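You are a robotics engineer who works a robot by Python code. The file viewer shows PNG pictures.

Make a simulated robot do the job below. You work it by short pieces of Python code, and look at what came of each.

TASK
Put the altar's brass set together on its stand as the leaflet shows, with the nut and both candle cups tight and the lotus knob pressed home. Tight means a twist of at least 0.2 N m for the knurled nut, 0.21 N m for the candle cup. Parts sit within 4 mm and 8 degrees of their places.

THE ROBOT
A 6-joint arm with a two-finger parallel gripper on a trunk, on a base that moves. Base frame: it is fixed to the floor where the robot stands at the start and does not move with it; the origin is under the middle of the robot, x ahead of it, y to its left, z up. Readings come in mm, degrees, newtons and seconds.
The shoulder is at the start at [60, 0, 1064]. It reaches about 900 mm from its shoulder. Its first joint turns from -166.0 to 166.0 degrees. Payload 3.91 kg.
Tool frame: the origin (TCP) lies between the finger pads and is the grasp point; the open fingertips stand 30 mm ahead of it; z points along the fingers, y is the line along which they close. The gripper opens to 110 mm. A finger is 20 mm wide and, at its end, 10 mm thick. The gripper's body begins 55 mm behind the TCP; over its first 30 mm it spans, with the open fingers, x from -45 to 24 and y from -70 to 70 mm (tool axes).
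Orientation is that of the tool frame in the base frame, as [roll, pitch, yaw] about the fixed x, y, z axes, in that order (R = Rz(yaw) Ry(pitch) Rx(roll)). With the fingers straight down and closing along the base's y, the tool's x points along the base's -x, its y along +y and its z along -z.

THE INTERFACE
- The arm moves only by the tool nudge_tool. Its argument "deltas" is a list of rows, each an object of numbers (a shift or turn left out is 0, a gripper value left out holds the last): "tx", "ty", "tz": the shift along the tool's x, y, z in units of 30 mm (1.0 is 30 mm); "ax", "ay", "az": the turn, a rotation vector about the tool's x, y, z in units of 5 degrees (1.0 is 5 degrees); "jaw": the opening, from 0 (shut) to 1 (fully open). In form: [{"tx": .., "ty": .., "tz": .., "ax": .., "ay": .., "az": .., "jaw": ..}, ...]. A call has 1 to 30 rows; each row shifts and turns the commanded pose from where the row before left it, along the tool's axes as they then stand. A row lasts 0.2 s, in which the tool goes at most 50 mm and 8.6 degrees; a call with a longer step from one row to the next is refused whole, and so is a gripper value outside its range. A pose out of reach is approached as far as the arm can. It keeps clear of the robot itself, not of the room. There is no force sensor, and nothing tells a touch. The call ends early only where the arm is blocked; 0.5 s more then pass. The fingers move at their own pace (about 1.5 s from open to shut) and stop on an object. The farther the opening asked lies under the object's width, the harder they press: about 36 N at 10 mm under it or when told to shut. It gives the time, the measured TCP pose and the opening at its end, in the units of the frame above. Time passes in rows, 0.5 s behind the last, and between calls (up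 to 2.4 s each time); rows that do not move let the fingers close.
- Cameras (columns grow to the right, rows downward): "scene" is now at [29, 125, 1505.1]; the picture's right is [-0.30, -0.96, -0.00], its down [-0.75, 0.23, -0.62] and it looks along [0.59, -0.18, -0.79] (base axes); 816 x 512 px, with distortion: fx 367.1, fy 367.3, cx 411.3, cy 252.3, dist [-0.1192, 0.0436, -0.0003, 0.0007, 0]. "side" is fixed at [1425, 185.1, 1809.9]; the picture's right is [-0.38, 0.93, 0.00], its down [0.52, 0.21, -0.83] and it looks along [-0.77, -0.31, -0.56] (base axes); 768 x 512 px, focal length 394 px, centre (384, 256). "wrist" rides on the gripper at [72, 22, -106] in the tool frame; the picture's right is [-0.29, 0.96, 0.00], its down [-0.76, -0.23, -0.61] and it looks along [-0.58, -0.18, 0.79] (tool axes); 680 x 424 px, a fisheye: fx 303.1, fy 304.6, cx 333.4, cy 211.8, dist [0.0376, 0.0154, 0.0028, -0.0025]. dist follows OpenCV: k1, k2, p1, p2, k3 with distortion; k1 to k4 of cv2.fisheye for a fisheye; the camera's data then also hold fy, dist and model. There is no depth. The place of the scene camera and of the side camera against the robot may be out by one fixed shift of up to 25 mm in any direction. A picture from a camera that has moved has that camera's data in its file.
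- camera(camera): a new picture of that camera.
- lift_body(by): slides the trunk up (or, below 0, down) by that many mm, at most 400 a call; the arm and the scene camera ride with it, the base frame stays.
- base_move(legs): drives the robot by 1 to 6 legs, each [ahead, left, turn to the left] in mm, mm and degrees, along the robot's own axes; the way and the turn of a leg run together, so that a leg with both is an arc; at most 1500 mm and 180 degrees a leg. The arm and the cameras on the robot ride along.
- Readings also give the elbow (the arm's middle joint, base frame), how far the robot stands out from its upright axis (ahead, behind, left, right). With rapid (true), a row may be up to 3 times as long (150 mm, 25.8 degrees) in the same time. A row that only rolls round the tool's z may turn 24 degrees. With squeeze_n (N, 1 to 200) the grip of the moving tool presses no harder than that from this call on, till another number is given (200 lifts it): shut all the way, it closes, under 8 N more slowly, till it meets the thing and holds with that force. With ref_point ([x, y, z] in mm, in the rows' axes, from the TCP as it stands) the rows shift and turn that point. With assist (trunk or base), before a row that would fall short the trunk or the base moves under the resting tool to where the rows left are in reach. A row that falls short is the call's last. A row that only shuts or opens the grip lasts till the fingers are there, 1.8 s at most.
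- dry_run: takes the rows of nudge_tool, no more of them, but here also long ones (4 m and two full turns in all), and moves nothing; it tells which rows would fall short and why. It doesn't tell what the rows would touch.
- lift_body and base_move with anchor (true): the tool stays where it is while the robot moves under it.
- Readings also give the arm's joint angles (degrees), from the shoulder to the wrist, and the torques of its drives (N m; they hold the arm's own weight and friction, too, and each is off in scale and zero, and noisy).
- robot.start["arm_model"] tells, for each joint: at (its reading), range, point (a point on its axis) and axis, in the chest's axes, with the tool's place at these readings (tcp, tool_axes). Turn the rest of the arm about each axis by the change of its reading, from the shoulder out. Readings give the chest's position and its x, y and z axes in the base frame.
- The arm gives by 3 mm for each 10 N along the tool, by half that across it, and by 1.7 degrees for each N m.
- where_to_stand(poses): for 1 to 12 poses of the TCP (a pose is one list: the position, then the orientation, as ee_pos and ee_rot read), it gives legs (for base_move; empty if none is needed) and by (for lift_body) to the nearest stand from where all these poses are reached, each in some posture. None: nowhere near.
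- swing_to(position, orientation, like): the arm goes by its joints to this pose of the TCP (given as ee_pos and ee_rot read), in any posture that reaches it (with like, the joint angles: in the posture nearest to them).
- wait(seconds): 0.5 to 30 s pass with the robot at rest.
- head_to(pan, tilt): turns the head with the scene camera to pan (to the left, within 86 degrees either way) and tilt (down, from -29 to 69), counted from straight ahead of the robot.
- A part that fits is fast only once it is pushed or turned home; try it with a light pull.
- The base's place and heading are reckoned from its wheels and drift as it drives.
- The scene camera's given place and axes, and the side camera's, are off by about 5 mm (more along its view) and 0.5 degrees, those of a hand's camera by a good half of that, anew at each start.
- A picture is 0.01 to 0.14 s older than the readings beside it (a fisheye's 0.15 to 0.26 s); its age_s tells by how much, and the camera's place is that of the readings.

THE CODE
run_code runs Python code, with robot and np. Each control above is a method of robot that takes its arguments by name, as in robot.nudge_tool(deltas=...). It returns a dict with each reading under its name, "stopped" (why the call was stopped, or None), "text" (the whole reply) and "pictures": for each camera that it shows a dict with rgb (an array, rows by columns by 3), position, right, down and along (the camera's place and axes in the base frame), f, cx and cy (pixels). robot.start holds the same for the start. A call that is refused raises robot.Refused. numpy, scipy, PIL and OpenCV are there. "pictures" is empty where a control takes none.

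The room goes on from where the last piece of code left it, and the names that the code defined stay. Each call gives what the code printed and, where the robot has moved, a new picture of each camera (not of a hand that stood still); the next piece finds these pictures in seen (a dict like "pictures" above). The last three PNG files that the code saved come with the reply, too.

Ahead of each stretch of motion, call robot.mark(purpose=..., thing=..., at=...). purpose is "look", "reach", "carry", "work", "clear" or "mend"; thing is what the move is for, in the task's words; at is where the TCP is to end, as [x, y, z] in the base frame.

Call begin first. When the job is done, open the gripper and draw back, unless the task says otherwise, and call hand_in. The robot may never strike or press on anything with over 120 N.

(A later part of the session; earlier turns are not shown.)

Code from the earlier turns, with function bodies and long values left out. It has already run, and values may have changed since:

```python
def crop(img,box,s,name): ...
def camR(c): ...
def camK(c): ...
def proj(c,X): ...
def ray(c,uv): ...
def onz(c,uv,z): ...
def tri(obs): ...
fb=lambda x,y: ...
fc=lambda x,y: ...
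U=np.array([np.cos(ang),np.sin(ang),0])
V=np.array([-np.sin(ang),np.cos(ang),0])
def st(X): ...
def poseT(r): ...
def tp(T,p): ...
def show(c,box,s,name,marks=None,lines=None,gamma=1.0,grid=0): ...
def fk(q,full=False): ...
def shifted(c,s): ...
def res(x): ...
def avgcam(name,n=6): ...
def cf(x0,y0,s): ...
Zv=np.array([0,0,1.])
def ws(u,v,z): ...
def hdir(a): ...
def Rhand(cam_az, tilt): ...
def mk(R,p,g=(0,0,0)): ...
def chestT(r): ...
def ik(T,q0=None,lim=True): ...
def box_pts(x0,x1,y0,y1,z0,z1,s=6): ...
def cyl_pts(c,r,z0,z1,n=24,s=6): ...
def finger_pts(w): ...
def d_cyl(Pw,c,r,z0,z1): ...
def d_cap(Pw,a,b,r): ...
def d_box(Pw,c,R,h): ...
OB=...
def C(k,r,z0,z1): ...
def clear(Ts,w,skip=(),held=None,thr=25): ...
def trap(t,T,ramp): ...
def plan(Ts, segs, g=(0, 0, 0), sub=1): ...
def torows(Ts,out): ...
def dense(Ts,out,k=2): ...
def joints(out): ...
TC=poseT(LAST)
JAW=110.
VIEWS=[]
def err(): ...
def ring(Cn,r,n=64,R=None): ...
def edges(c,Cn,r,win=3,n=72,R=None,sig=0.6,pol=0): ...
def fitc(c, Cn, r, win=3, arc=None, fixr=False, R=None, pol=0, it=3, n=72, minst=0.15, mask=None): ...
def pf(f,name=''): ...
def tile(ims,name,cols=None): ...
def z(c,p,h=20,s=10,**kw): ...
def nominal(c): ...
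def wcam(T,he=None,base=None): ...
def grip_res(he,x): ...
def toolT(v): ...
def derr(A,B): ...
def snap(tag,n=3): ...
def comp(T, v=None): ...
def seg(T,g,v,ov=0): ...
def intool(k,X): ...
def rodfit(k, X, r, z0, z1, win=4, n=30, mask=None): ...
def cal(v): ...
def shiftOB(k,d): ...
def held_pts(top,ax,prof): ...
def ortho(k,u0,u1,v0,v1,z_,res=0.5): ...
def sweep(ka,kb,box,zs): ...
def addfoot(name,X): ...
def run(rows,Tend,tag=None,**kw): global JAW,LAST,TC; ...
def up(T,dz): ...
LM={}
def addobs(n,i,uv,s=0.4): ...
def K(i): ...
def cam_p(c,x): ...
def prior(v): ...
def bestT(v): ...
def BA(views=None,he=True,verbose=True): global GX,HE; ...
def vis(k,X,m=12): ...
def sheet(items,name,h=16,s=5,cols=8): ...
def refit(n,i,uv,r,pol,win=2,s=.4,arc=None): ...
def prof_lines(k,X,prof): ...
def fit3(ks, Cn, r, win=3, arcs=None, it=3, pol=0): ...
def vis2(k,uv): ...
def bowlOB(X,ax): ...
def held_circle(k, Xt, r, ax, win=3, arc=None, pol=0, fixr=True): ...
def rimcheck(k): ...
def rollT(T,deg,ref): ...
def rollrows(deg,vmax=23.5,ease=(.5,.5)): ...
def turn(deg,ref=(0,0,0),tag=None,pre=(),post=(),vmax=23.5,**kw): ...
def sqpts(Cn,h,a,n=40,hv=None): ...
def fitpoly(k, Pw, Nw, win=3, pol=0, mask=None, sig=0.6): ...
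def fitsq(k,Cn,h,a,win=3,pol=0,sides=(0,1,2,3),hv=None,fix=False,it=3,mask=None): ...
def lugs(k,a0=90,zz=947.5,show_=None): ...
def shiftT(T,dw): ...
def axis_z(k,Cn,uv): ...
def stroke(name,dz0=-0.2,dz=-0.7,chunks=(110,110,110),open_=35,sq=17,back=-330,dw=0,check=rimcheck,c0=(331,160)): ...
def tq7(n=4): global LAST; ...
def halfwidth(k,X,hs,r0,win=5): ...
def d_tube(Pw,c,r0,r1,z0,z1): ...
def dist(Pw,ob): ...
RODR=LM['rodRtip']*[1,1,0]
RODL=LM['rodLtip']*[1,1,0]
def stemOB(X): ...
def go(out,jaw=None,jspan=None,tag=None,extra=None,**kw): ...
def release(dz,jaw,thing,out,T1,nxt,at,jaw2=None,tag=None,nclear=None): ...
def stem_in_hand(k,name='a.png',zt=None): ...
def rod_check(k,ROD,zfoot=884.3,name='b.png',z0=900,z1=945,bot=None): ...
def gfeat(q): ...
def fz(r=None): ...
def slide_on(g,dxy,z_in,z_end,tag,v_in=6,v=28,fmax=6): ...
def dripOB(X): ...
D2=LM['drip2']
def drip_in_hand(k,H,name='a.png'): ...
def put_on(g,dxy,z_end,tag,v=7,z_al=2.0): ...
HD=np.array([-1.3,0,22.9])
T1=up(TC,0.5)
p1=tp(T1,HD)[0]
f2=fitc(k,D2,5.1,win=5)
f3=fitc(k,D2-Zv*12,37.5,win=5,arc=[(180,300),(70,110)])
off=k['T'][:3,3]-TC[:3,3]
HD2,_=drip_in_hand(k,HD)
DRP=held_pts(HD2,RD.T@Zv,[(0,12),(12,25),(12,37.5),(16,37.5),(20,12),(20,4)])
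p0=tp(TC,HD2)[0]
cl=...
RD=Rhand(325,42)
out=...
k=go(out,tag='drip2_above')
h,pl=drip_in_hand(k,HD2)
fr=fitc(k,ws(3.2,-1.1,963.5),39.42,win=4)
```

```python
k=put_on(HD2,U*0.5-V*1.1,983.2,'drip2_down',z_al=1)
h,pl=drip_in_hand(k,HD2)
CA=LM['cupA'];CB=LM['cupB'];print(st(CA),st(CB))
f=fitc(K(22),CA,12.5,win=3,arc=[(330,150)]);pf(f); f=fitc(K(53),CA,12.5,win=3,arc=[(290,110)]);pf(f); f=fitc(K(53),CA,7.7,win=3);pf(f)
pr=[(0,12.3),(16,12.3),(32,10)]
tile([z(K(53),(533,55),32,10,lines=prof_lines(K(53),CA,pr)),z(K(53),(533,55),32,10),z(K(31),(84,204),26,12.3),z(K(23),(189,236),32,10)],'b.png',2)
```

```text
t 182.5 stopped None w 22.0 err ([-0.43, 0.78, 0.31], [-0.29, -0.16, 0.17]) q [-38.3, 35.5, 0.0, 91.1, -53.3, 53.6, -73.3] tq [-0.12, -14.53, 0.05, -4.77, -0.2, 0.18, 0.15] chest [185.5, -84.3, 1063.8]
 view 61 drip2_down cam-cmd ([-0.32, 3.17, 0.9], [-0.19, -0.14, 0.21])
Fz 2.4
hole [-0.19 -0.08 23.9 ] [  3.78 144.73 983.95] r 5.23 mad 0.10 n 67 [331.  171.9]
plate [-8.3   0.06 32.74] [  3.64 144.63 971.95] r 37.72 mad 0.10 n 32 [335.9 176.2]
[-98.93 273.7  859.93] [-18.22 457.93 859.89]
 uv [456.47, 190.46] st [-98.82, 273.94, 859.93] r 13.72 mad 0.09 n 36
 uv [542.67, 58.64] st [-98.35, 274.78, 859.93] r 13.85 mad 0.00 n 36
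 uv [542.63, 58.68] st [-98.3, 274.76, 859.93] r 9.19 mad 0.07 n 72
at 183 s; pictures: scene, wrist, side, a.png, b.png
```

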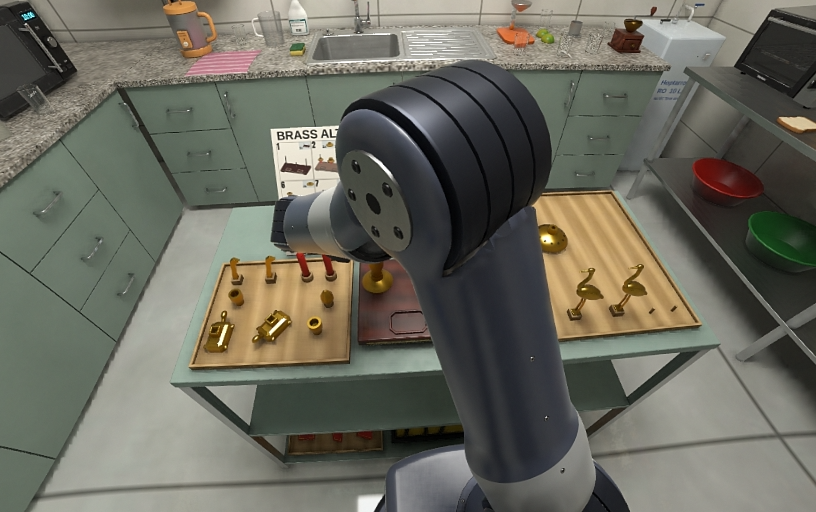

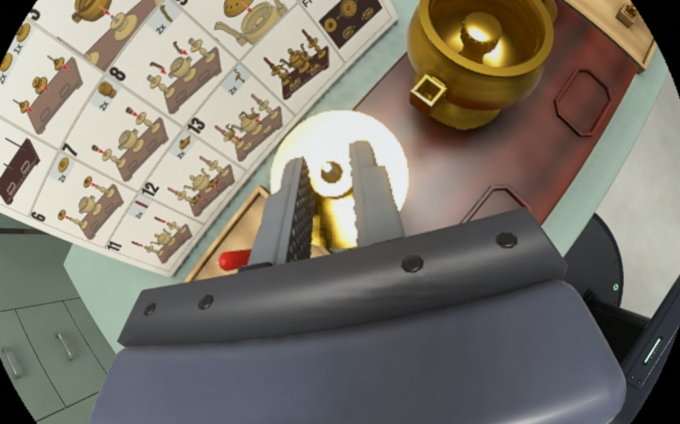

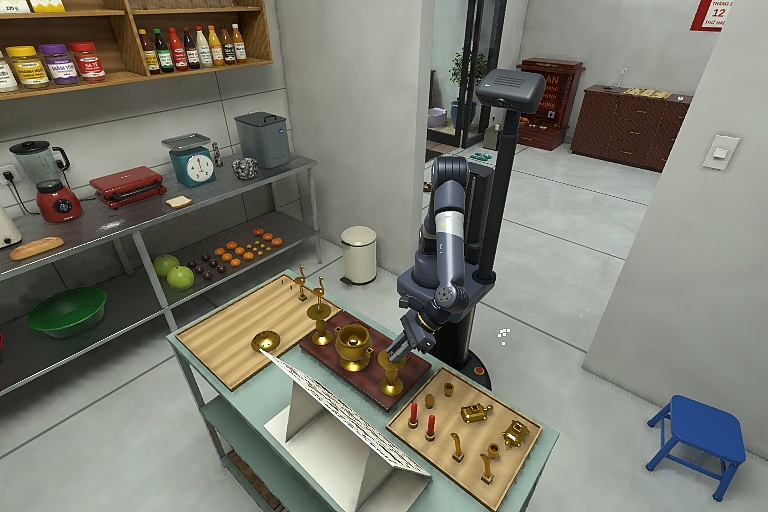

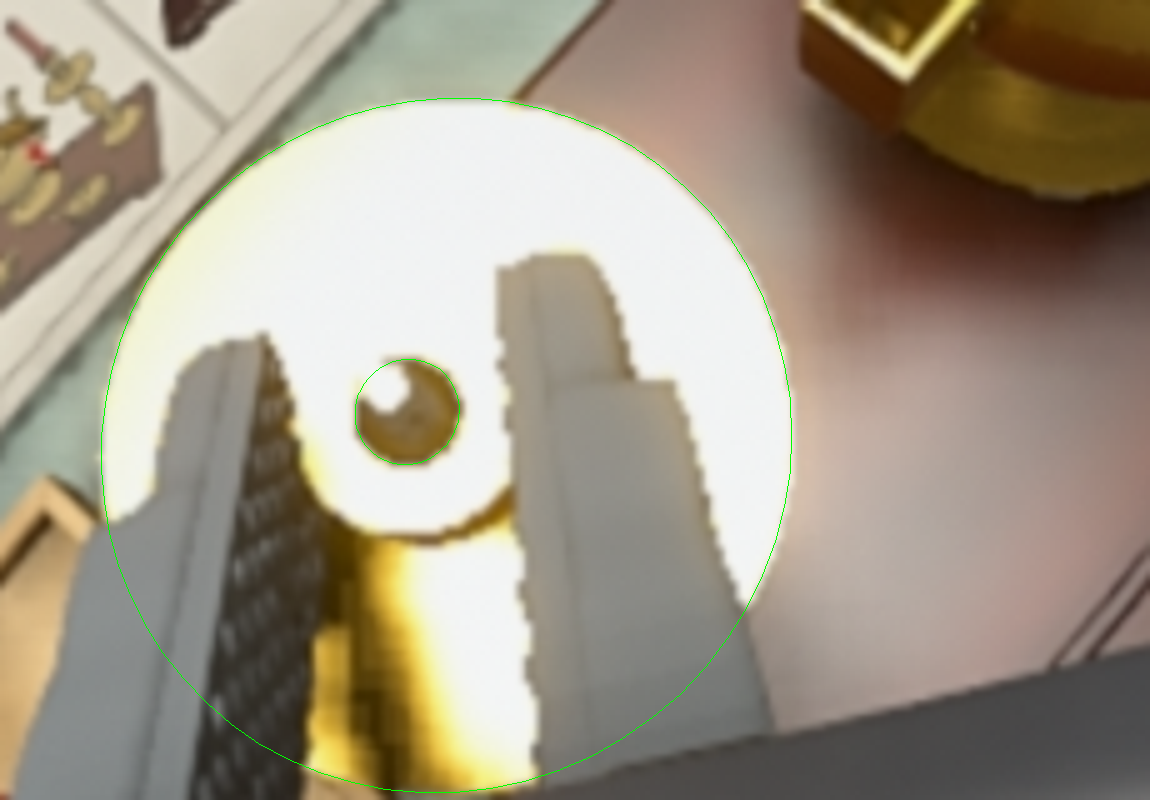

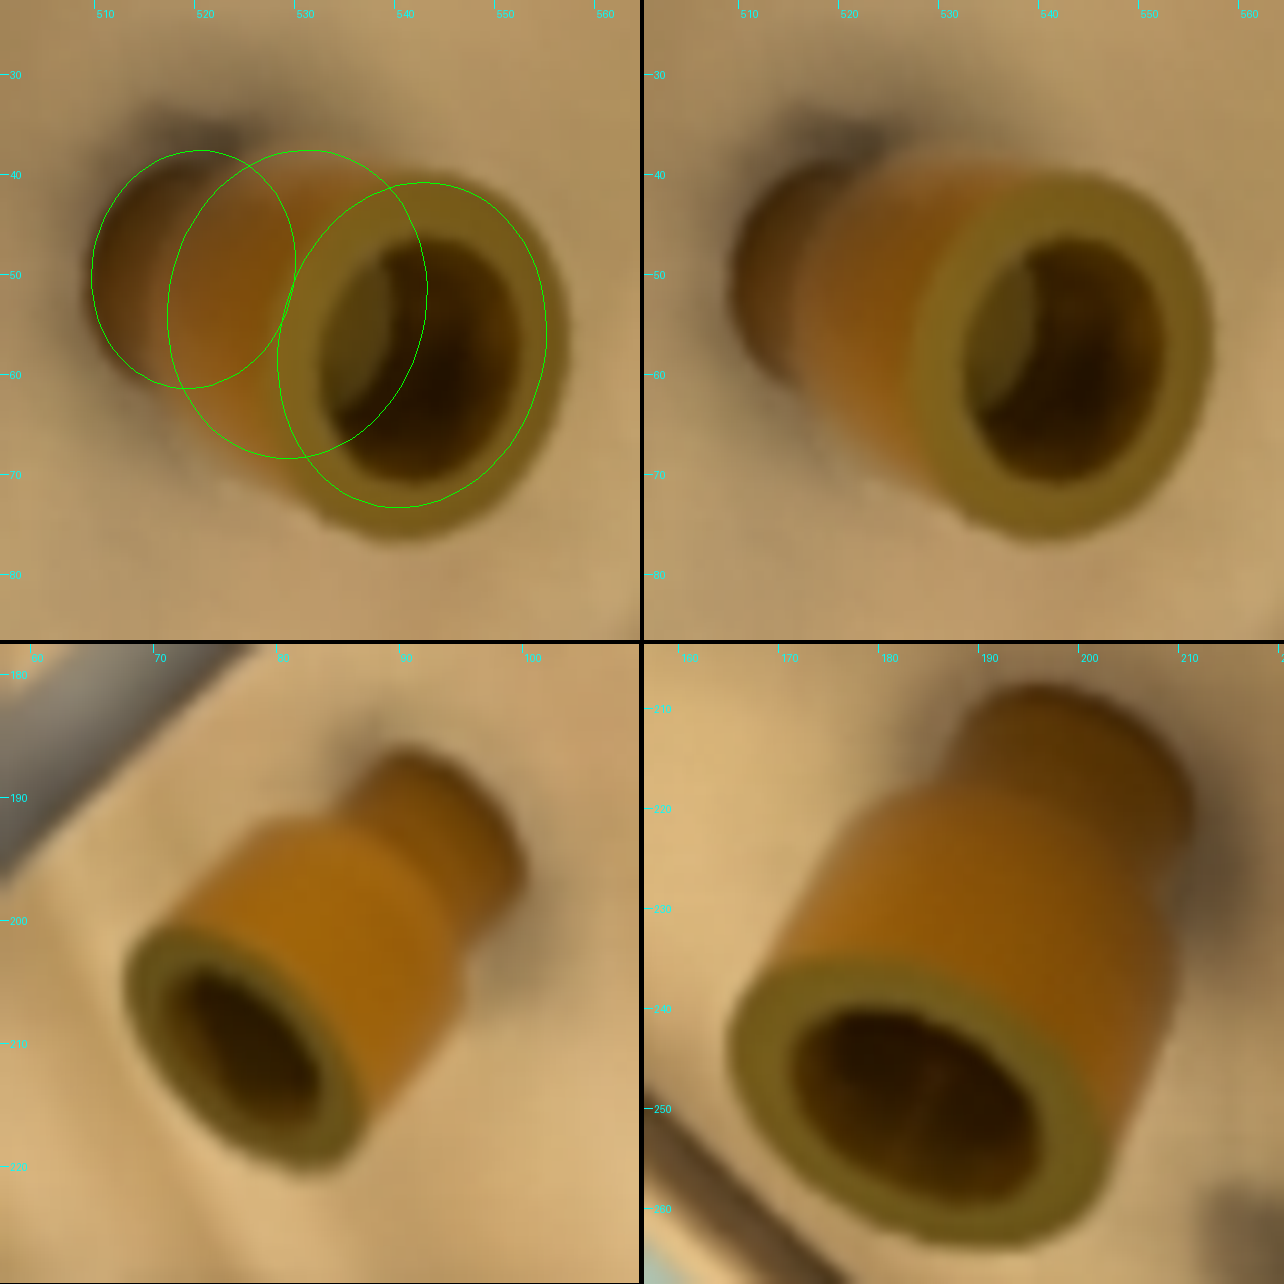

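```python
OB['dripL']=dripOB(RODL+Zv*984)
for n in('cupA','cupB'): OB[n]=[('cyl',LM[n],13.8,828,860.5)]
HC=np.array([0,0,14.]); RC=Rhand(7,0); CA=ws(-98.7,274.2,860)
T1=up(TC,0.5);p1=tp(T1,HC)[0]
out=plan(T1,[(p1+Zv*35-U*8+V*6,None,25,0),(CA+Zv*135+U*15-V*15,RC,44,2.0),(CA+Zv*48,None,32,3.5)],HC)
cl=clear(dense(T1,out),42,thr=40);print(len(out),cl,joints(out)); print(clear(mk(RC,CA,HC),42,thr=35))
assert min(v[0] for kk,v in cl.items() if kk[1]!='dripL')>8
k=release(0.5,42,'drip plate',out,T1,'candle cup',mk(RC,CA,HC)[:3,3],tag='cupA_pre')
def cupfit(k,top,name='a.png',H=32):
    f1=fitc(k,top,13.8,win=4,arc=[(40,140),(215,320)] if k['w']<35 else None);f2=fitc(k,top,9.2,win=4,pol=1);f3=fitc(k,top-Zv*H,9.5,win=3,arc=[(225,315)],fixr=True)
    for f,n in((f1,'top'),(f2,'hole'),(f3,'base')): print(n,intool(k,f['C']),st(f['C']),'r %.2f mad %.2f n %d'%(f['r'],f['mad'],f['n']),f['uv'].round(1))
    tile([z(k,proj(k,top-Zv*10)[0],50,8,lines=[f1['line'],f2['line'],f3['line']])],name); return f1,f2,f3
f1,f2,f3=cupfit(k,CA); print(derr(k['T'],TC))
```

```text
13 {('fing', 'rodL'): (17.2, 2), ('fing', 'stemL'): (15.0, 0), ('fing', 'dripL'): (4.4, 0), ('fing', 'cupA'): (32.2, 25)} ('qmin', array([ -40.11,   30.16,    0.  ,   80.55,  -52.2 ,   54.18, -147.21]), 'qmax', array([-37.89,  43.58,   0.  ,  90.67,   0.06,  61.16, -74.67]), 'end', array([ -40.11,   43.58,    0.  ,   82.18,    0.06,   54.18, -146.58]), 'step', array([ 0.79,  3.13,  0.  ,  2.06,  7.3 ,  2.92, 10.28]))
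{('fing', 'table'): (17.0, 0), ('fing', 'cupA'): (6.8, 0), ('fing', 't1'): (14.7, 0)}
t 183.4 stopped None w 41.9 err ([-1.62, 1.23, -1.49], [-0.37, 0.38, 0.13]) q [-38.3, 35.5, 0.0, 90.9, -52.8, 53.8, -74.0] tq [0.95, -15.74, 0.2, -6.23, -0.35, 0.21, 0.06] chest [185.5, -84.2, 1063.7]
t 186.3 stopped None w 41.9 err ([-2.62, 1.06, -1.0], [-0.38, -0.15, 0.2]) q [-40.6, 43.5, 0.0, 82.5, -0.4, 54.1, -146.0] tq [1.08, -18.34, 0.02, -5.66, 0.2, -0.11, 0.09] chest [185.7, -84.1, 1063.8]
 view 62 cupA_pre cam-cmd ([-1.87, 2.42, -0.3], [-0.34, -0.02, 0.23])
top [ 1.24  1.35 62.12] [-97.91 273.   860.  ] r 13.74 mad 0.07 n 72 [333.1 137.3]
hole [ 0.96  1.34 62.12] [-98.18 272.98 860.  ] r 9.02 mad 0.07 n 72 [333.2 137.7]
base [ 2.31  1.45 94.12] [-96.78 272.84 828.  ] r 9.50 mad 0.11 n 18 [332.8 117.4]
([-0.7, 0.38, 0.11], [-0.36, -0.09, 0.22])
at 186 s; pictures: scene, wrist, side, a.png
```

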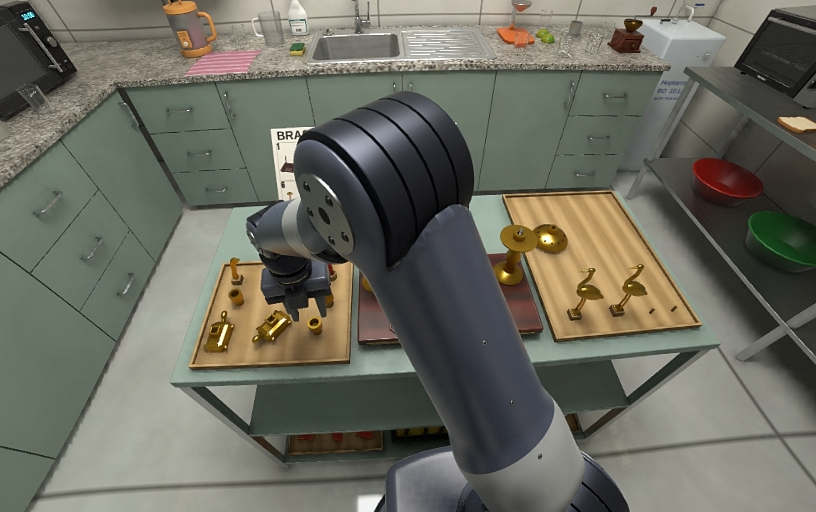

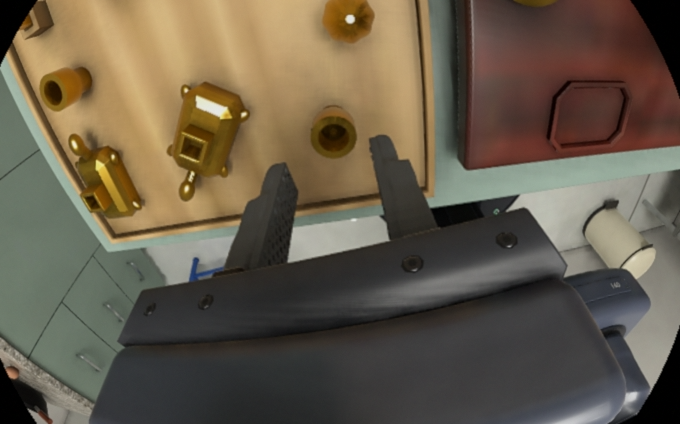

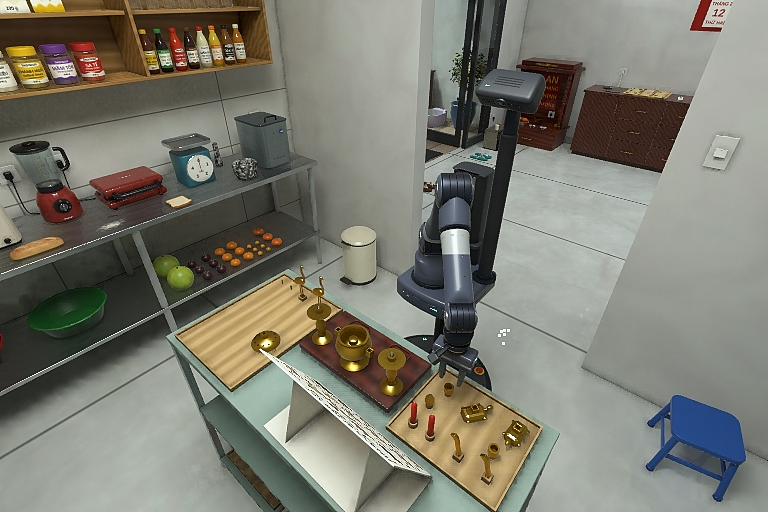

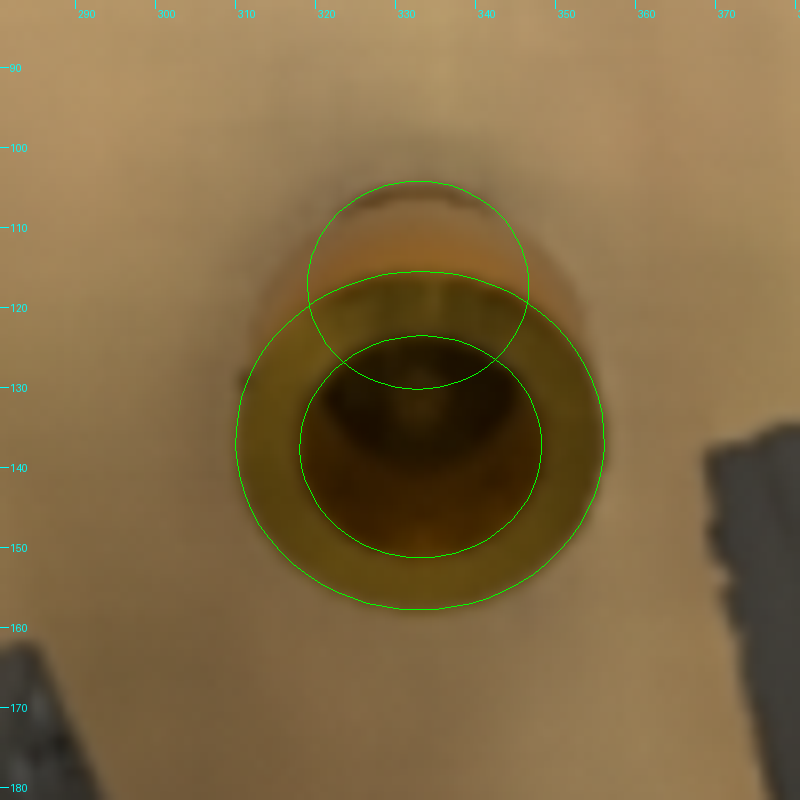

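```python
print(len(VIEWS), JAW, st(TC[:3,3]))
print(OB.keys())
```

```text
63 42.0 [-98.7 274.2 922. ]
dict_keys(['leaf', 'table', 'stand', 'rodR', 'rodL', 'rodC', 'lid', 'crane1', 'crane2', 'cupA', 'cupB', 'knob', 'candle1', 'candle2', 'h1', 't1', 'h2', 't2', 'footR', 'footL', 'pedC', 'bowlC', 'nutC', 'stemR', 'stemL', 'dripR', 'dripL'])
at 186 s; pictures: none, as the robot has not moved
```

```python
for n,o in OB.items(): print(n, type(o), (o if not hasattr(o,'shape') else o.shape))
k=K(62)
from PIL import Image
Image.fromarray(np.clip(k['rgb'],0,255).astype(np.uint8)).resize((1360,848),Image.LANCZOS).save('a.png')
```

```text
leaf <class 'list'> [('box', array([ 930.33, -116.59,  952.08]), array([[ 0.33,  0.46,  0.82],
       [ 0.95, -0.16, -0.29],
       [-0.  ,  0.87, -0.49]]), array([213.  , 150.29,   3.  ]))]
table <class 'list'> [('box', array([ 754.63, -227.33,  727.  ]), array([[ 0.95,  0.31,  0.  ],
       [-0.31,  0.95,  0.  ],
       [ 0.  ,  0.  ,  1.  ]]), array([260., 580., 100.]))]
stand <class 'list'> [('box', array([ 662.85, -197.51,  838.  ]), array([[ 0.95,  0.31,  0.  ],
       [-0.31,  0.95,  0.  ],
       [ 0.  ,  0.  ,  1.  ]]), array([103., 188.,  16.]))]
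rodR <class 'list'> [('cyl', array([ 657.99, -348.71,    0.  ]), 3, 850, 997)]
rodL <class 'list'> [('cyl', array([746.71, -71.45,   0.  ]), 3, 850, 997)]
rodC <class 'list'> [('cyl', array([ 702.18, -209.72,    0.  ]), 4, 850, 918)]
lid <class 'list'> [('cyl', array([ 728.26, -522.53,  874.49]), 49, 828, 845), ('cyl', array([ 728.26, -522.53,  874.49]), 35, 828, 857), ('cyl', array([ 728.26, -522.53,  874.49]), 12, 828, 875)]
crane1 <class 'list'> [('cap', array([ 520.65, -429.2 ,  915.28]), array([ 508.91, -465.34,  915.28]), 15), ('cap', array([ 524.67, -416.83,  915.28]), array([ 522.35, -420.28,  988.03]), 6), ('cap', array([ 522.35, -420.28,  988.03]), array([ 529.15, -399.35,  980.03]), 7), ('cyl', array([ 516.33, -442.51,  919.28]), 13, np.float64(819.0), np.float64(906.0))]
crane2 <class 'list'> [('cap', array([ 491.06, -521.77,  916.47]), array([ 484.78, -543.36,  894.54]), 15), ('cap', array([ 495.07, -509.41,  916.47]), array([ 493.14, -513.49,  988.31]), 6), ('cap', array([ 493.14, -513.49,  988.31]), array([ 499.94, -492.57,  980.31]), 7), ('cyl', array([ 486.73, -535.09,  920.47]), 13, np.float64(819.0), np.float64(906.0)), ('cap', array([ 476.75, -568.09,  894.54]), array([ 479.84, -558.58,  894.54]), 7)]
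cupA <class 'list'> [('cyl', array([689.79,  82.58, 859.93]), 13.8, 828, 860.5)]
cupB <class 'list'> [('cyl', array([823.47, 232.85, 859.89]), 13.8, 828, 860.5)]
knob <class 'list'> [('cyl', array([746.83,  42.16, 876.52]), 13, np.float64(822.0), np.float64(876.0))]
candle1 <class 'list'> [('cyl', array([833.34,  70.56, 915.68]), 8, np.float64(825.0), np.float64(922.0)), ('cyl', array([833.34,  70.56, 915.68]), 13, np.float64(825.0), np.float64(840.0))]
candle2 <class 'list'> [('cyl', array([815.83,  18.96, 916.77]), 8, np.float64(825.0), np.float64(922.0)), ('cyl', array([815.83,  18.96, 916.77]), 13, np.float64(825.0), np.float64(840.0))]
h1 <class 'list'> [('cap', array([861.45, 152.74, 843.43]), array([857.62, 140.09, 903.52]), 7), ('cap', array([853.29, 126.77, 903.52]), array([857.62, 140.09, 903.52]), 7), ('cyl', array([861.45, 152.74, 841.43]), 15, np.float64(825.0), np.float64(842.0))]
t1 <class 'list'> [('cyl', array([730.1 , 162.73, 861.62]), 42, np.float64(822.0), np.float64(849.0)), ('cyl', array([730.1 , 162.73, 861.62]), 13, np.float64(822.0), np.float64(862.0)), ('cyl', array([702.87, 200.87, 849.51]), 10, np.float64(822.0), np.float64(855.0))]
h2 <class 'list'> [('cap', array([886.23, 228.82, 843.51]), array([881.06, 216.92, 903.04]), 7), ('cap', array([876.73, 203.6 , 903.04]), array([881.06, 216.92, 903.04]), 7), ('cyl', array([886.23, 228.82, 841.51]), 15, np.float64(825.0), np.float64(842.0))]
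t2 <class 'list'> [('cyl', array([744.54, 276.46, 861.41]), 42, np.float64(822.0), np.float64(849.0)), ('cyl', array([744.54, 276.46, 861.41]), 13, np.float64(822.0), np.float64(862.0)), ('cyl', array([788.09, 259.11, 847.88]), 10, np.float64(822.0), np.float64(855.0))]
footR <class 'list'> [('cyl', array([ 657.99, -348.71,    0.  ]), 34, 854, 860), ('cyl', array([ 657.99, -348.71,    0.  ]), 24, 854, 867), ('cyl', array([ 657.99, -348.71,    0.  ]), 17, 854, 872), ('cyl', array([ 657.99, -348.71,    0.  ]), 13.3, 854, 884)]
footL <class 'list'> [('cyl', array([746.71, -71.45,   0.  ]), 34, 854, 860), ('cyl', array([746.71, -71.45,   0.  ]), 24, 854, 867), ('cyl', array([746.71, -71.45,   0.  ]), 17, 854, 872), ('cyl', array([746.71, -71.45,   0.  ]), 13.3, 854, 884)]
pedC <class 'list'> [('cyl', array([ 702.18, -209.72,    0.  ]), 45, 854, 862), ('cyl', array([ 702.18, -209.72,    0.  ]), 34, 854, 869), ('cyl', array([ 702.18, -209.72,    0.  ]), 27, 854, 896)]
bowlC <class 'list'> [('tube', array([ 702.18, -209.72,    0.  ]), 39.4, 46, np.float64(903.4), np.float64(963.4)), ('tube', array([ 702.18, -209.72,    0.  ]), 39.4, 49, np.float64(905.4), np.float64(951.4)), ('tube', array([ 702.18, -209.72,    0.  ]), 39.4, 52, np.float64(908.4), np.float64(945.4)), ('tube', array([ 702.18, -209.72,    0.  ]), 39.4, 55.5, np.float64(913.4), np.float64(937.4)), ('box', array([ 722.58, -146.95,  937.4 ]), array([[ 0.31, -0.95,  0.  ],
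       [ 0.95,  0.31,  0.  ],
       [ 0.  ,  0.  ,  1.  ]]), array([10., 10., 11.])), ('box', array([ 681.79, -272.48,  937.4 ]), array([[ 0.31, -0.95,  0.  ],
       [ 0.95,  0.31,  0.  ],
       [ 0.  ,  0.  ,  1.  ]]), array([10., 10., 11.]))]
nutC <class 'list'> [('cyl', array([ 702.18, -209.72,    0.  ]), 14, 900, 950)]
stemR <class 'list'> [('cyl', array([ 657.47, -349.01,  964.3 ]), 12, np.float64(884.3), np.float64(964.3)), ('cyl', array([ 657.47, -349.01,  964.3 ]), 16, np.float64(899.3), np.float64(924.3))]
stemL <class 'list'> [('cyl', array([746.96, -70.99, 964.3 ]), 12, np.float64(884.3), np.float64(964.3)), ('cyl', array([746.96, -70.99, 964.3 ]), 16, np.float64(899.3), np.float64(924.3))]
dripR <class 'list'> [('cyl', array([ 657.47, -349.01,  984.  ]), 37.5, np.float64(968.0), np.float64(972.0)), ('cyl', array([ 657.47, -349.01,  984.  ]), 12, np.float64(962.0), np.float64(984.0))]
dripL <class 'list'> [('cyl', array([746.96, -70.99, 984.  ]), 37.5, np.float64(968.0), np.float64(972.0)), ('cyl', array([746.96, -70.99, 984.  ]), 12, np.float64(962.0), np.float64(984.0))]
at 186 s; pictures: a.png
```

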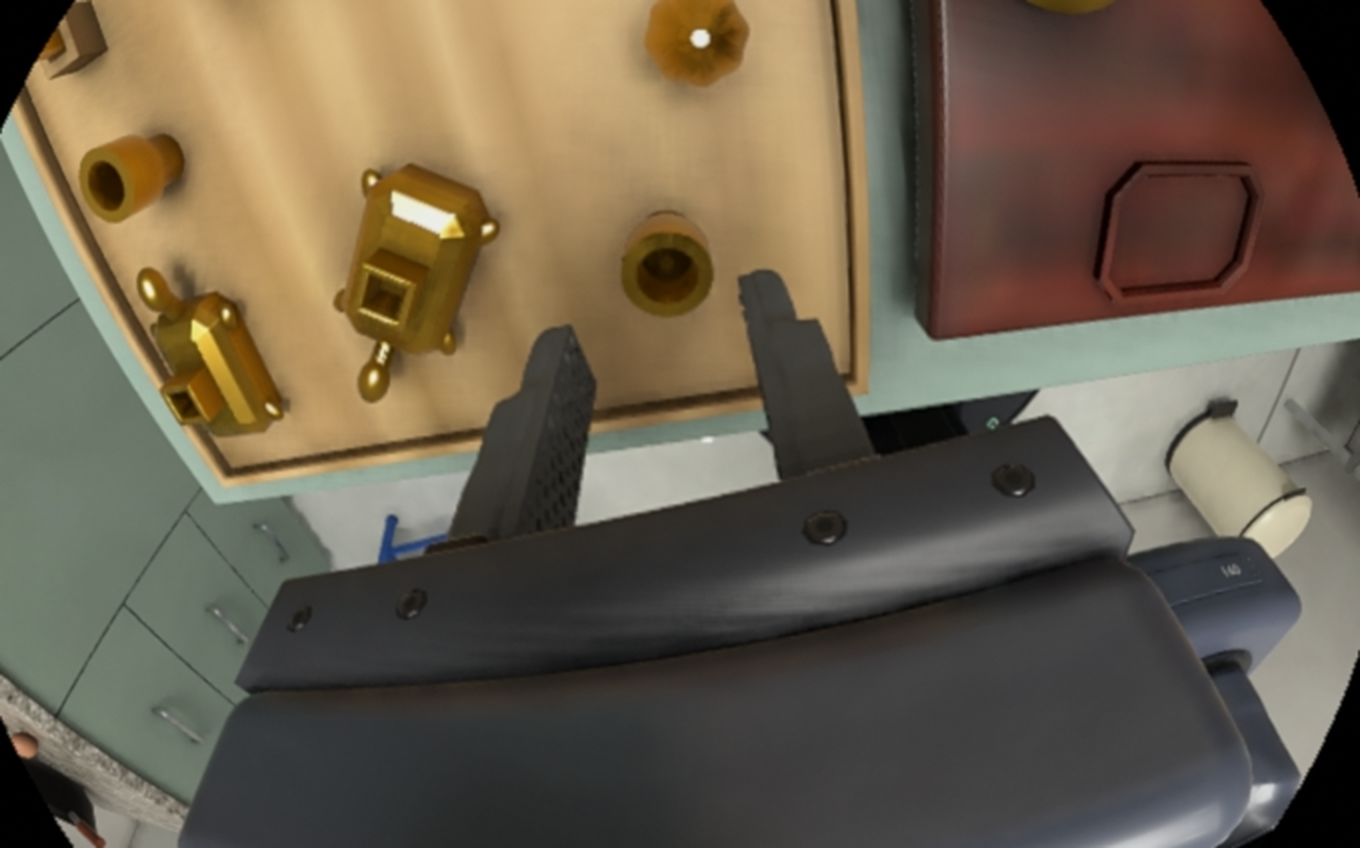

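```python
k=K(62)
cen=ws(-98.0,273.1,860)
off=k['T'][:3,3]-TC[:3,3]
tgt=cen-off*0.8*[1,1,0]
robot.mark(purpose='reach',thing='candle cup',at=mk(RC,tgt,HC)[:3,3].tolist())
k=go(plan(TC,[(tgt,None,20,0)],HC),extra=[{},{'jaw':0},{}],tag='cupA_grip',squeeze_n=34)
print(fz())
f1,f2,f3=cupfit(k,tp(k['T'],HC)[0])
```

```text
t 188.6 stopped None w 26.8 err ([-2.06, 0.74, -1.1], [-0.4, -0.05, 0.2]) q [-40.3, 48.9, 0.0, 83.2, -0.4, 48.0, -146.3] tq [0.78, -18.59, 0.18, -5.3, 0.12, -0.01, 0.12] chest [185.7, -84.1, 1063.7]
 view 63 cupA_grip cam-cmd ([-0.91, 1.32, -1.29], [-0.38, -0.0, 0.22])
-0.2
top [ 0.31  0.61 14.  ] [-97.41 272.2  859.87] r 12.73 mad 0.16 n 26 [331.9 181.4]
hole [ 0.67  0.28 14.  ] [-97.09 272.57 859.87] r 10.49 mad 0.25 n 39 [331.  180.9]
base [-1.45 -0.2  46.  ] [-99.23 272.56 827.87] r 9.50 mad 0.06 n 16 [331.8 153.9]
at 189 s; pictures: scene, wrist, side, a.png
```

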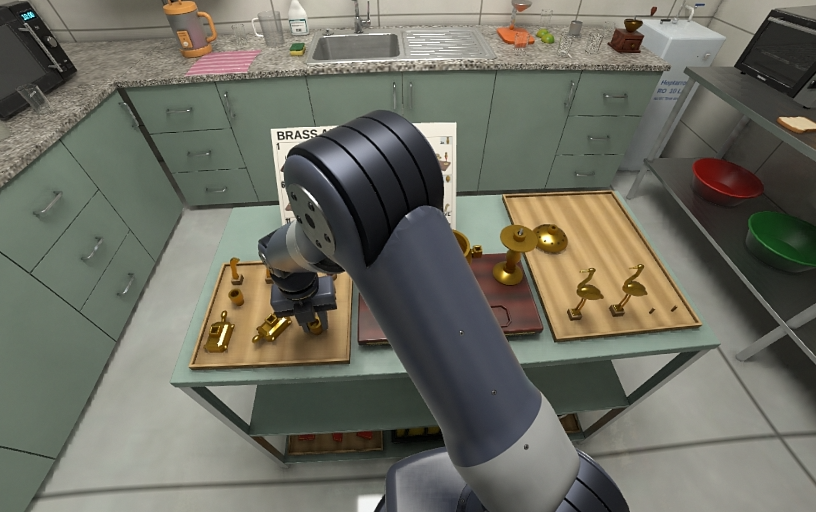

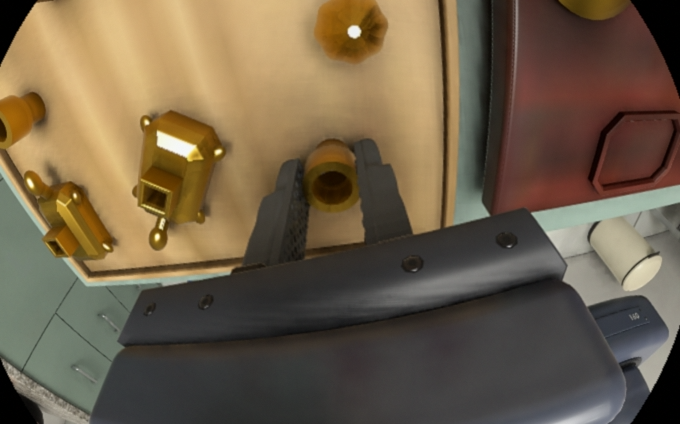

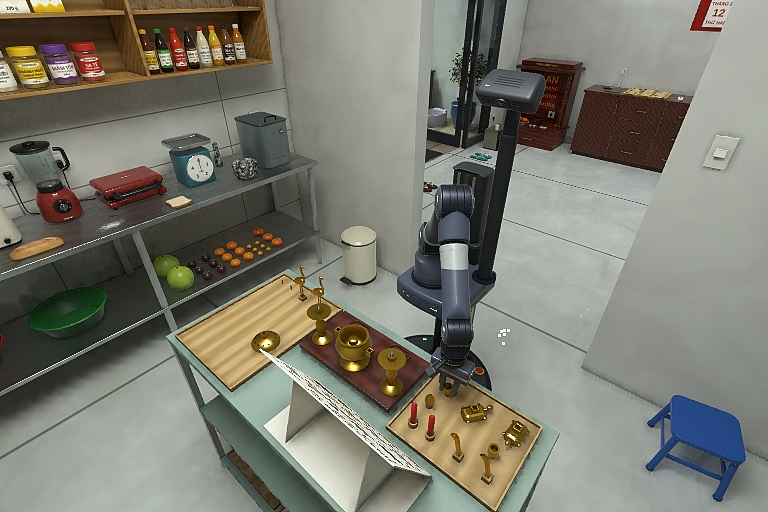

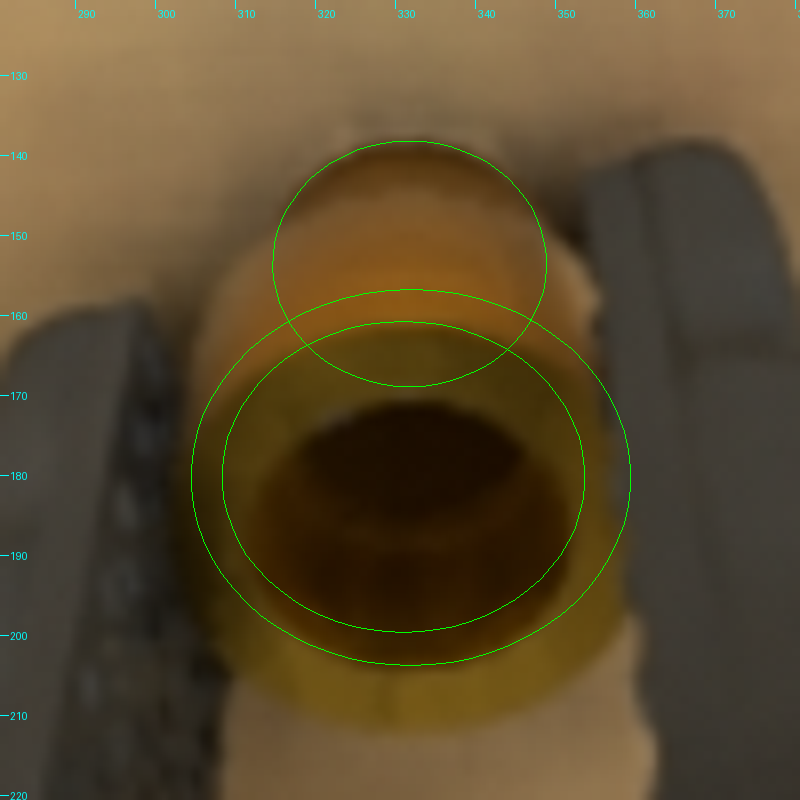

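```python
top=onz(k,(331.5,187),860)
f1=fitc(k,top,13.6,win=2.5,arc=[(40,140),(215,320)]);f2=fitc(k,top,9.1,win=2.5,pol=1)
for f,n in((f1,'top'),(f2,'hole')): print(n,intool(k,f['C']),st(f['C']),'r %.2f mad %.2f n %d'%(f['r'],f['mad'],f['n']),f['uv'].round(1))
tile([z(k,proj(k,top-Zv*10)[0],50,8,lines=[f1['line'],f2['line']],gamma=.7)],'a.png')
Xt,r=fit3([K(62),k],f2['C'],9.1,win=2.5,pol=1); print(intool(k,Xt))
Xt,r=fit3([K(62),k],f1['C'],13.6,win=2.5,arcs=[None,[(40,140),(215,320)]]); print(intool(k,Xt))
for i in (52,53): 
    try:
        Xt,r=fit3([K(i),K(62),k],f2['C'],9.1,win=2.5,pol=1); print(i,intool(k,Xt))
    except Exception as e: print(e)
```

```text
top [-3.08 -0.43 13.87] [-100.9  272.8  860. ] r 14.14 mad 0.05 n 37 [332. 188.]
hole [-3.18 -0.49 13.87] [-101.    272.85  860.  ] r 9.33 mad 0.07 n 72 [331.9 188.2]
fit3 [-93.63 271.65 871.51] r 8.44 mad 0.40 [96, 96]
[3.98 1.7  2.37]
fit3 [-100.32  272.72  860.9 ] r 14.03 mad 0.20 [28, 48]
[-2.52 -0.27 12.96]
fit3 [-98.36 272.32 864.04] r 9.02 mad 0.20 [96, 36, 96]
52 [-0.63  0.39  9.83]
fit3 [-99.27 272.52 862.66] r 9.12 mad 0.50 [79, 32, 96]
53 [-1.5   0.07 11.21]
at 189 s; pictures: a.png
```

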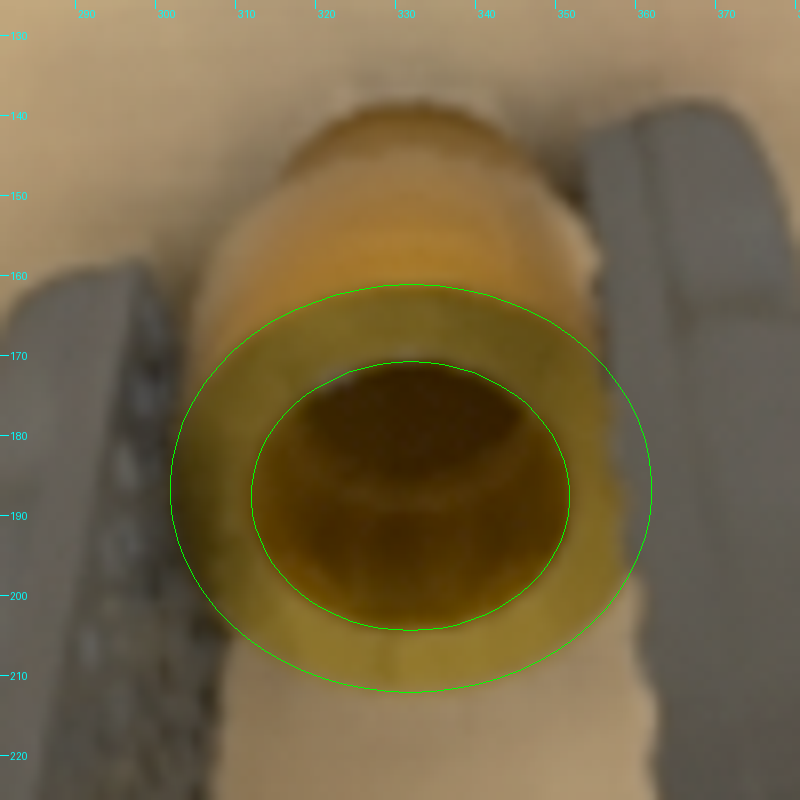

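```python
GB=np.array([-1.1,0.1,45.9])   # cup bottom in tool
OB.pop('cupA',None)
p0=tp(TC,GB)[0]; print(st(p0),st(RODL))
tgt=ws(*st(RODL)[:2],995.5+28)
out=plan(TC,[(p0*[1,1,0]+Zv*1023.5,None,40,0),(tgt,Rhand(6,0),40,3.2)],GB)
print(len(out)); 
hp=held_pts(GB-[0,0,35],np.array([0,0,1.]),[(0,13.8),(17,13.8),(35,9.5)])
print(clear(dense(TC,out),27,held=hp,thr=25)); print(joints(out))
for T in out: print(st(tp(T,GB)[0]))
```

```text
[-98.52 272.56 828.1 ] [  2.89 145.32   0.  ]
11
{('fing', 'table'): (20.8, 0), ('fing', 't1'): (23.2, 0)}
('qmin', array([ -39.88,   32.17,    0.  ,   67.66,    0.06,   49.  , -164.57]), 'qmax', array([ -21.1 ,   47.89,    0.  ,   83.03,    0.08,   77.14, -146.81]), 'end', array([ -21.1 ,   35.14,    0.  ,   67.66,    0.08,   77.14, -164.57]), 'step', array([4.56, 3.77, 0.  , 2.58, 0.47, 5.64, 4.32]))
[-98.52 272.56 835.74]
[-98.52 272.56 858.68]
[-98.52 272.56 895.4 ]
[-98.52 272.56 934.51]
[-96.06 269.47 973.61]
[ -84.45  254.9  1005.02]
[ -63.43  228.53 1021.15]
[ -39.06  197.95 1023.5 ]
[ -16.17  169.23 1023.5 ]
[  -1.87  151.29 1023.5 ]
[   2.89  145.32 1023.5 ]
at 189 s; pictures: none, as the robot has not moved
```

```python
robot.mark(purpose='carry',thing='candle cup',at=(ws(*st(RODL)[:2],984+45.9)).tolist())
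k=go(out,tag='cupA_over',extra=[{},{}])
print(fz())
X=ws(*st(RODL)[:2],995.5)
tile([z(k,proj(k,X)[0],60,7,lines=[proj(k,ring(X,2.2)),proj(k,ring(X-Zv*11.5,12)),proj(k,ring(X-Zv*23.5,37.5))],gamma=.7),z(k,(331,170),60,7,gamma=.7)],'a.png')
```

```text
t 192.1 stopped None w 26.8 err ([-2.29, 2.01, -2.5], [-0.21, 0.08, 0.2]) q [-21.6, 35.1, 0.0, 68.0, -0.1, 77.0, -164.2] tq [1.05, -17.85, 0.02, -7.5, 0.17, -0.08, 0.06] chest [185.7, -84.5, 1063.7]
 view 64 cupA_over cam-cmd ([-1.62, 3.32, -1.86], [-0.12, 0.13, 0.18])
-1.6
at 192 s; pictures: scene, wrist, side, a.png
```

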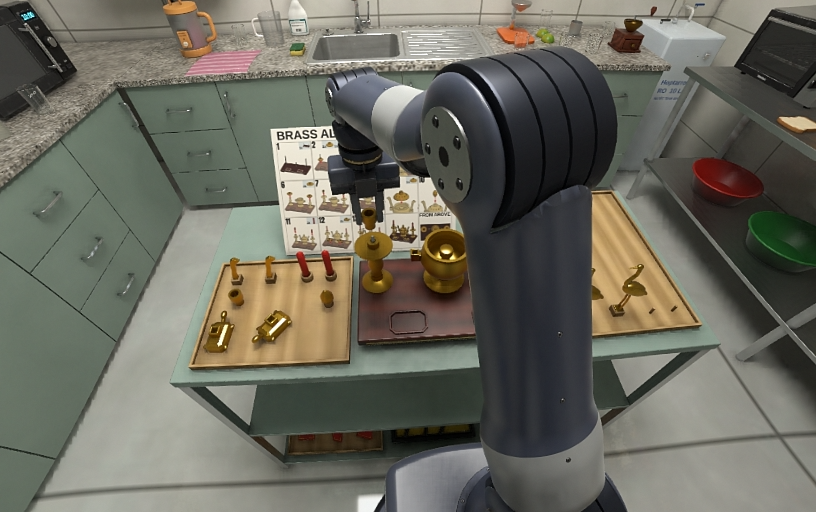

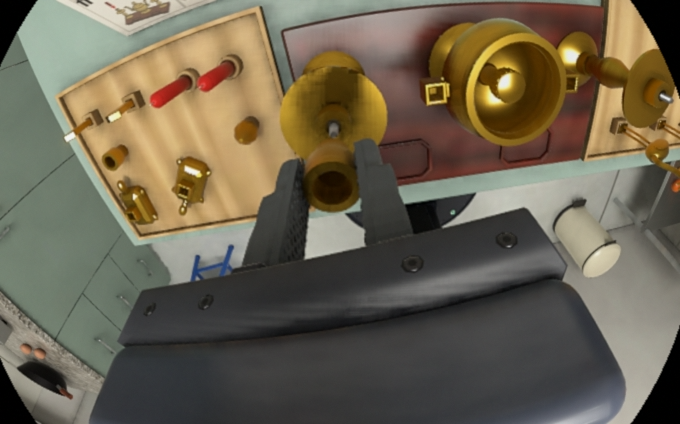

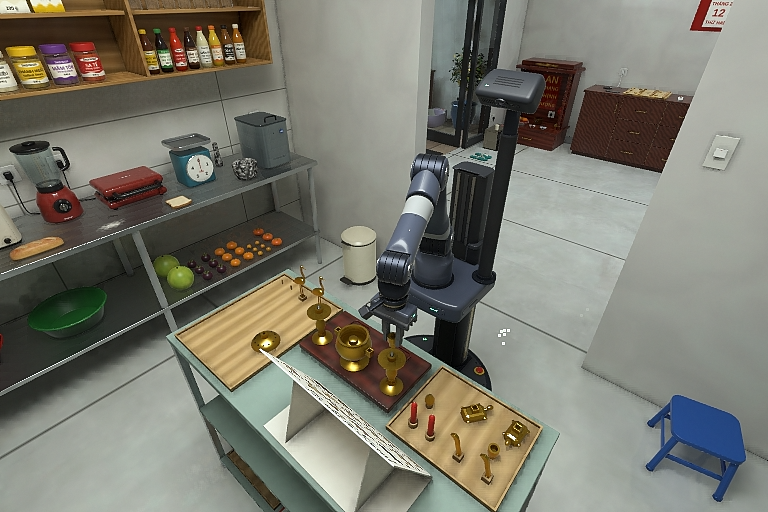

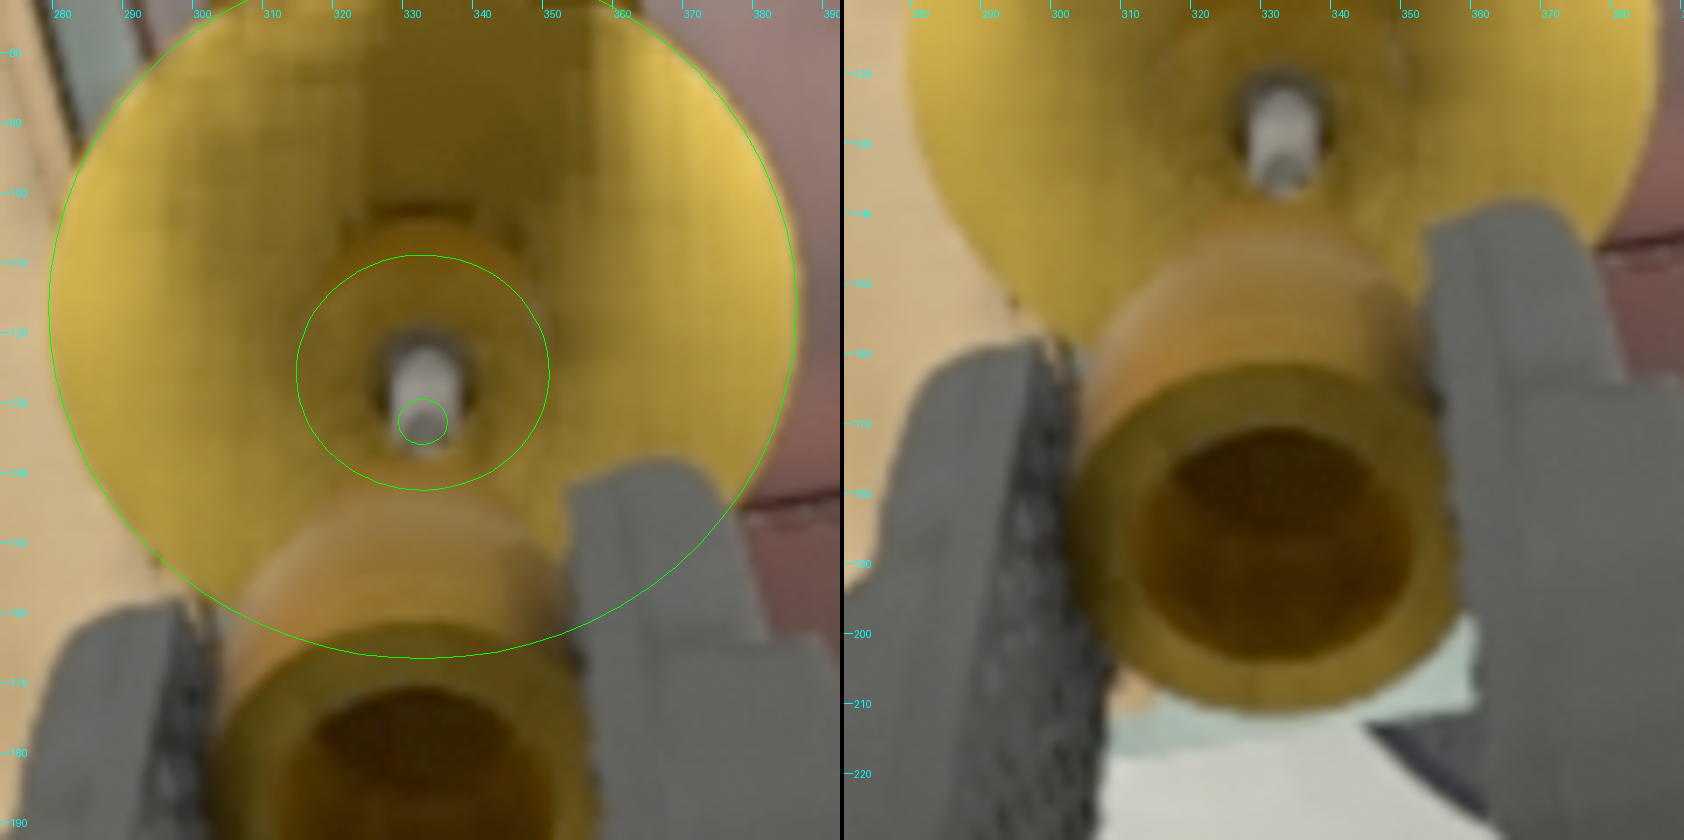

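```python
def platecheck(k,ROD,g=None,show_=True):
    X=ws(*st(ROD)[:2],972)
    f=fitc(k,X,37.5,win=3,arc=[(160,20)] ,mask=None); pf(f,'plate'); 
    Cn=k['position']+(f['C']-k['position'])*(37.5/f['r'])
    print('plate in tool',intool(k,f['C']).round(2),'scaled',intool(k,Cn).round(2))
    return f
f=platecheck(k,RODL)
for i in (57,58,59,60,61):
    kk=K(i); print(i,kk['tag'],st(kk['T'][:3,3]))
tip=onz(k,(333.0,133.7),995.5); print(st(tip),intool(k,tip))
ft=fitc(k,tip,2.2,win=1.5,fixr=True); pf(ft); print(intool(k,ft['C']))
rf=rodfit(k,tip,3,986,994,win=2); print(rf['off'],rf['r'],rf['sd'])
f2=fitc(k,tp(k['T'],[-1.0,0.25,10.6])[0],9.1,win=2.5,pol=1); print('hole',intool(k,f2['C']),f2['r'],f2['uv'])
print('cup bottom st',st(tp(k['T'],GB)[0]))
tile([z(k,proj(k,tip)[0],60,7,lines=[f['line'],ft['line']],gamma=.7),z(k,proj(k,tip)[0],15,28,lines=[ft['line']],gamma=.7)],'a.png')
```

```text
plate uv [333.11, 120.0] st [2.82, 145.22, 972.0] r 37.75 mad 0.14 n 43
plate in tool [-0.51  0.77 96.83] scaled [-0.03  0.92 95.48]
57 drip1_down [  -2.92 -140.49 1003.56]
58 drip2_pre [ 215.73 -485.83  907.89]
59 drip2_grip [ 213.73 -485.95  865.89]
60 drip2_above [ -10.5   154.75 1037.73]
61 drip2_down [  -9.33  153.79 1001.77]
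[  2.33 145.42 995.5 ] [-1.02  0.59 73.33]
 uv [332.81, 134.63] st [1.73, 145.66, 995.5] r 2.20 mad 0.19 n 58
[-1.59  0.29 73.33]
0.22658353648324586 3.161845121715278 [0.0682496285070035, 0.0008727638392232568]
hole [-1.21  0.17 10.6 ] 9.042665429925504 [331.94 188.29]
cup bottom st [   2.25  145.98 1022.93]
at 192 s; pictures: a.png
```

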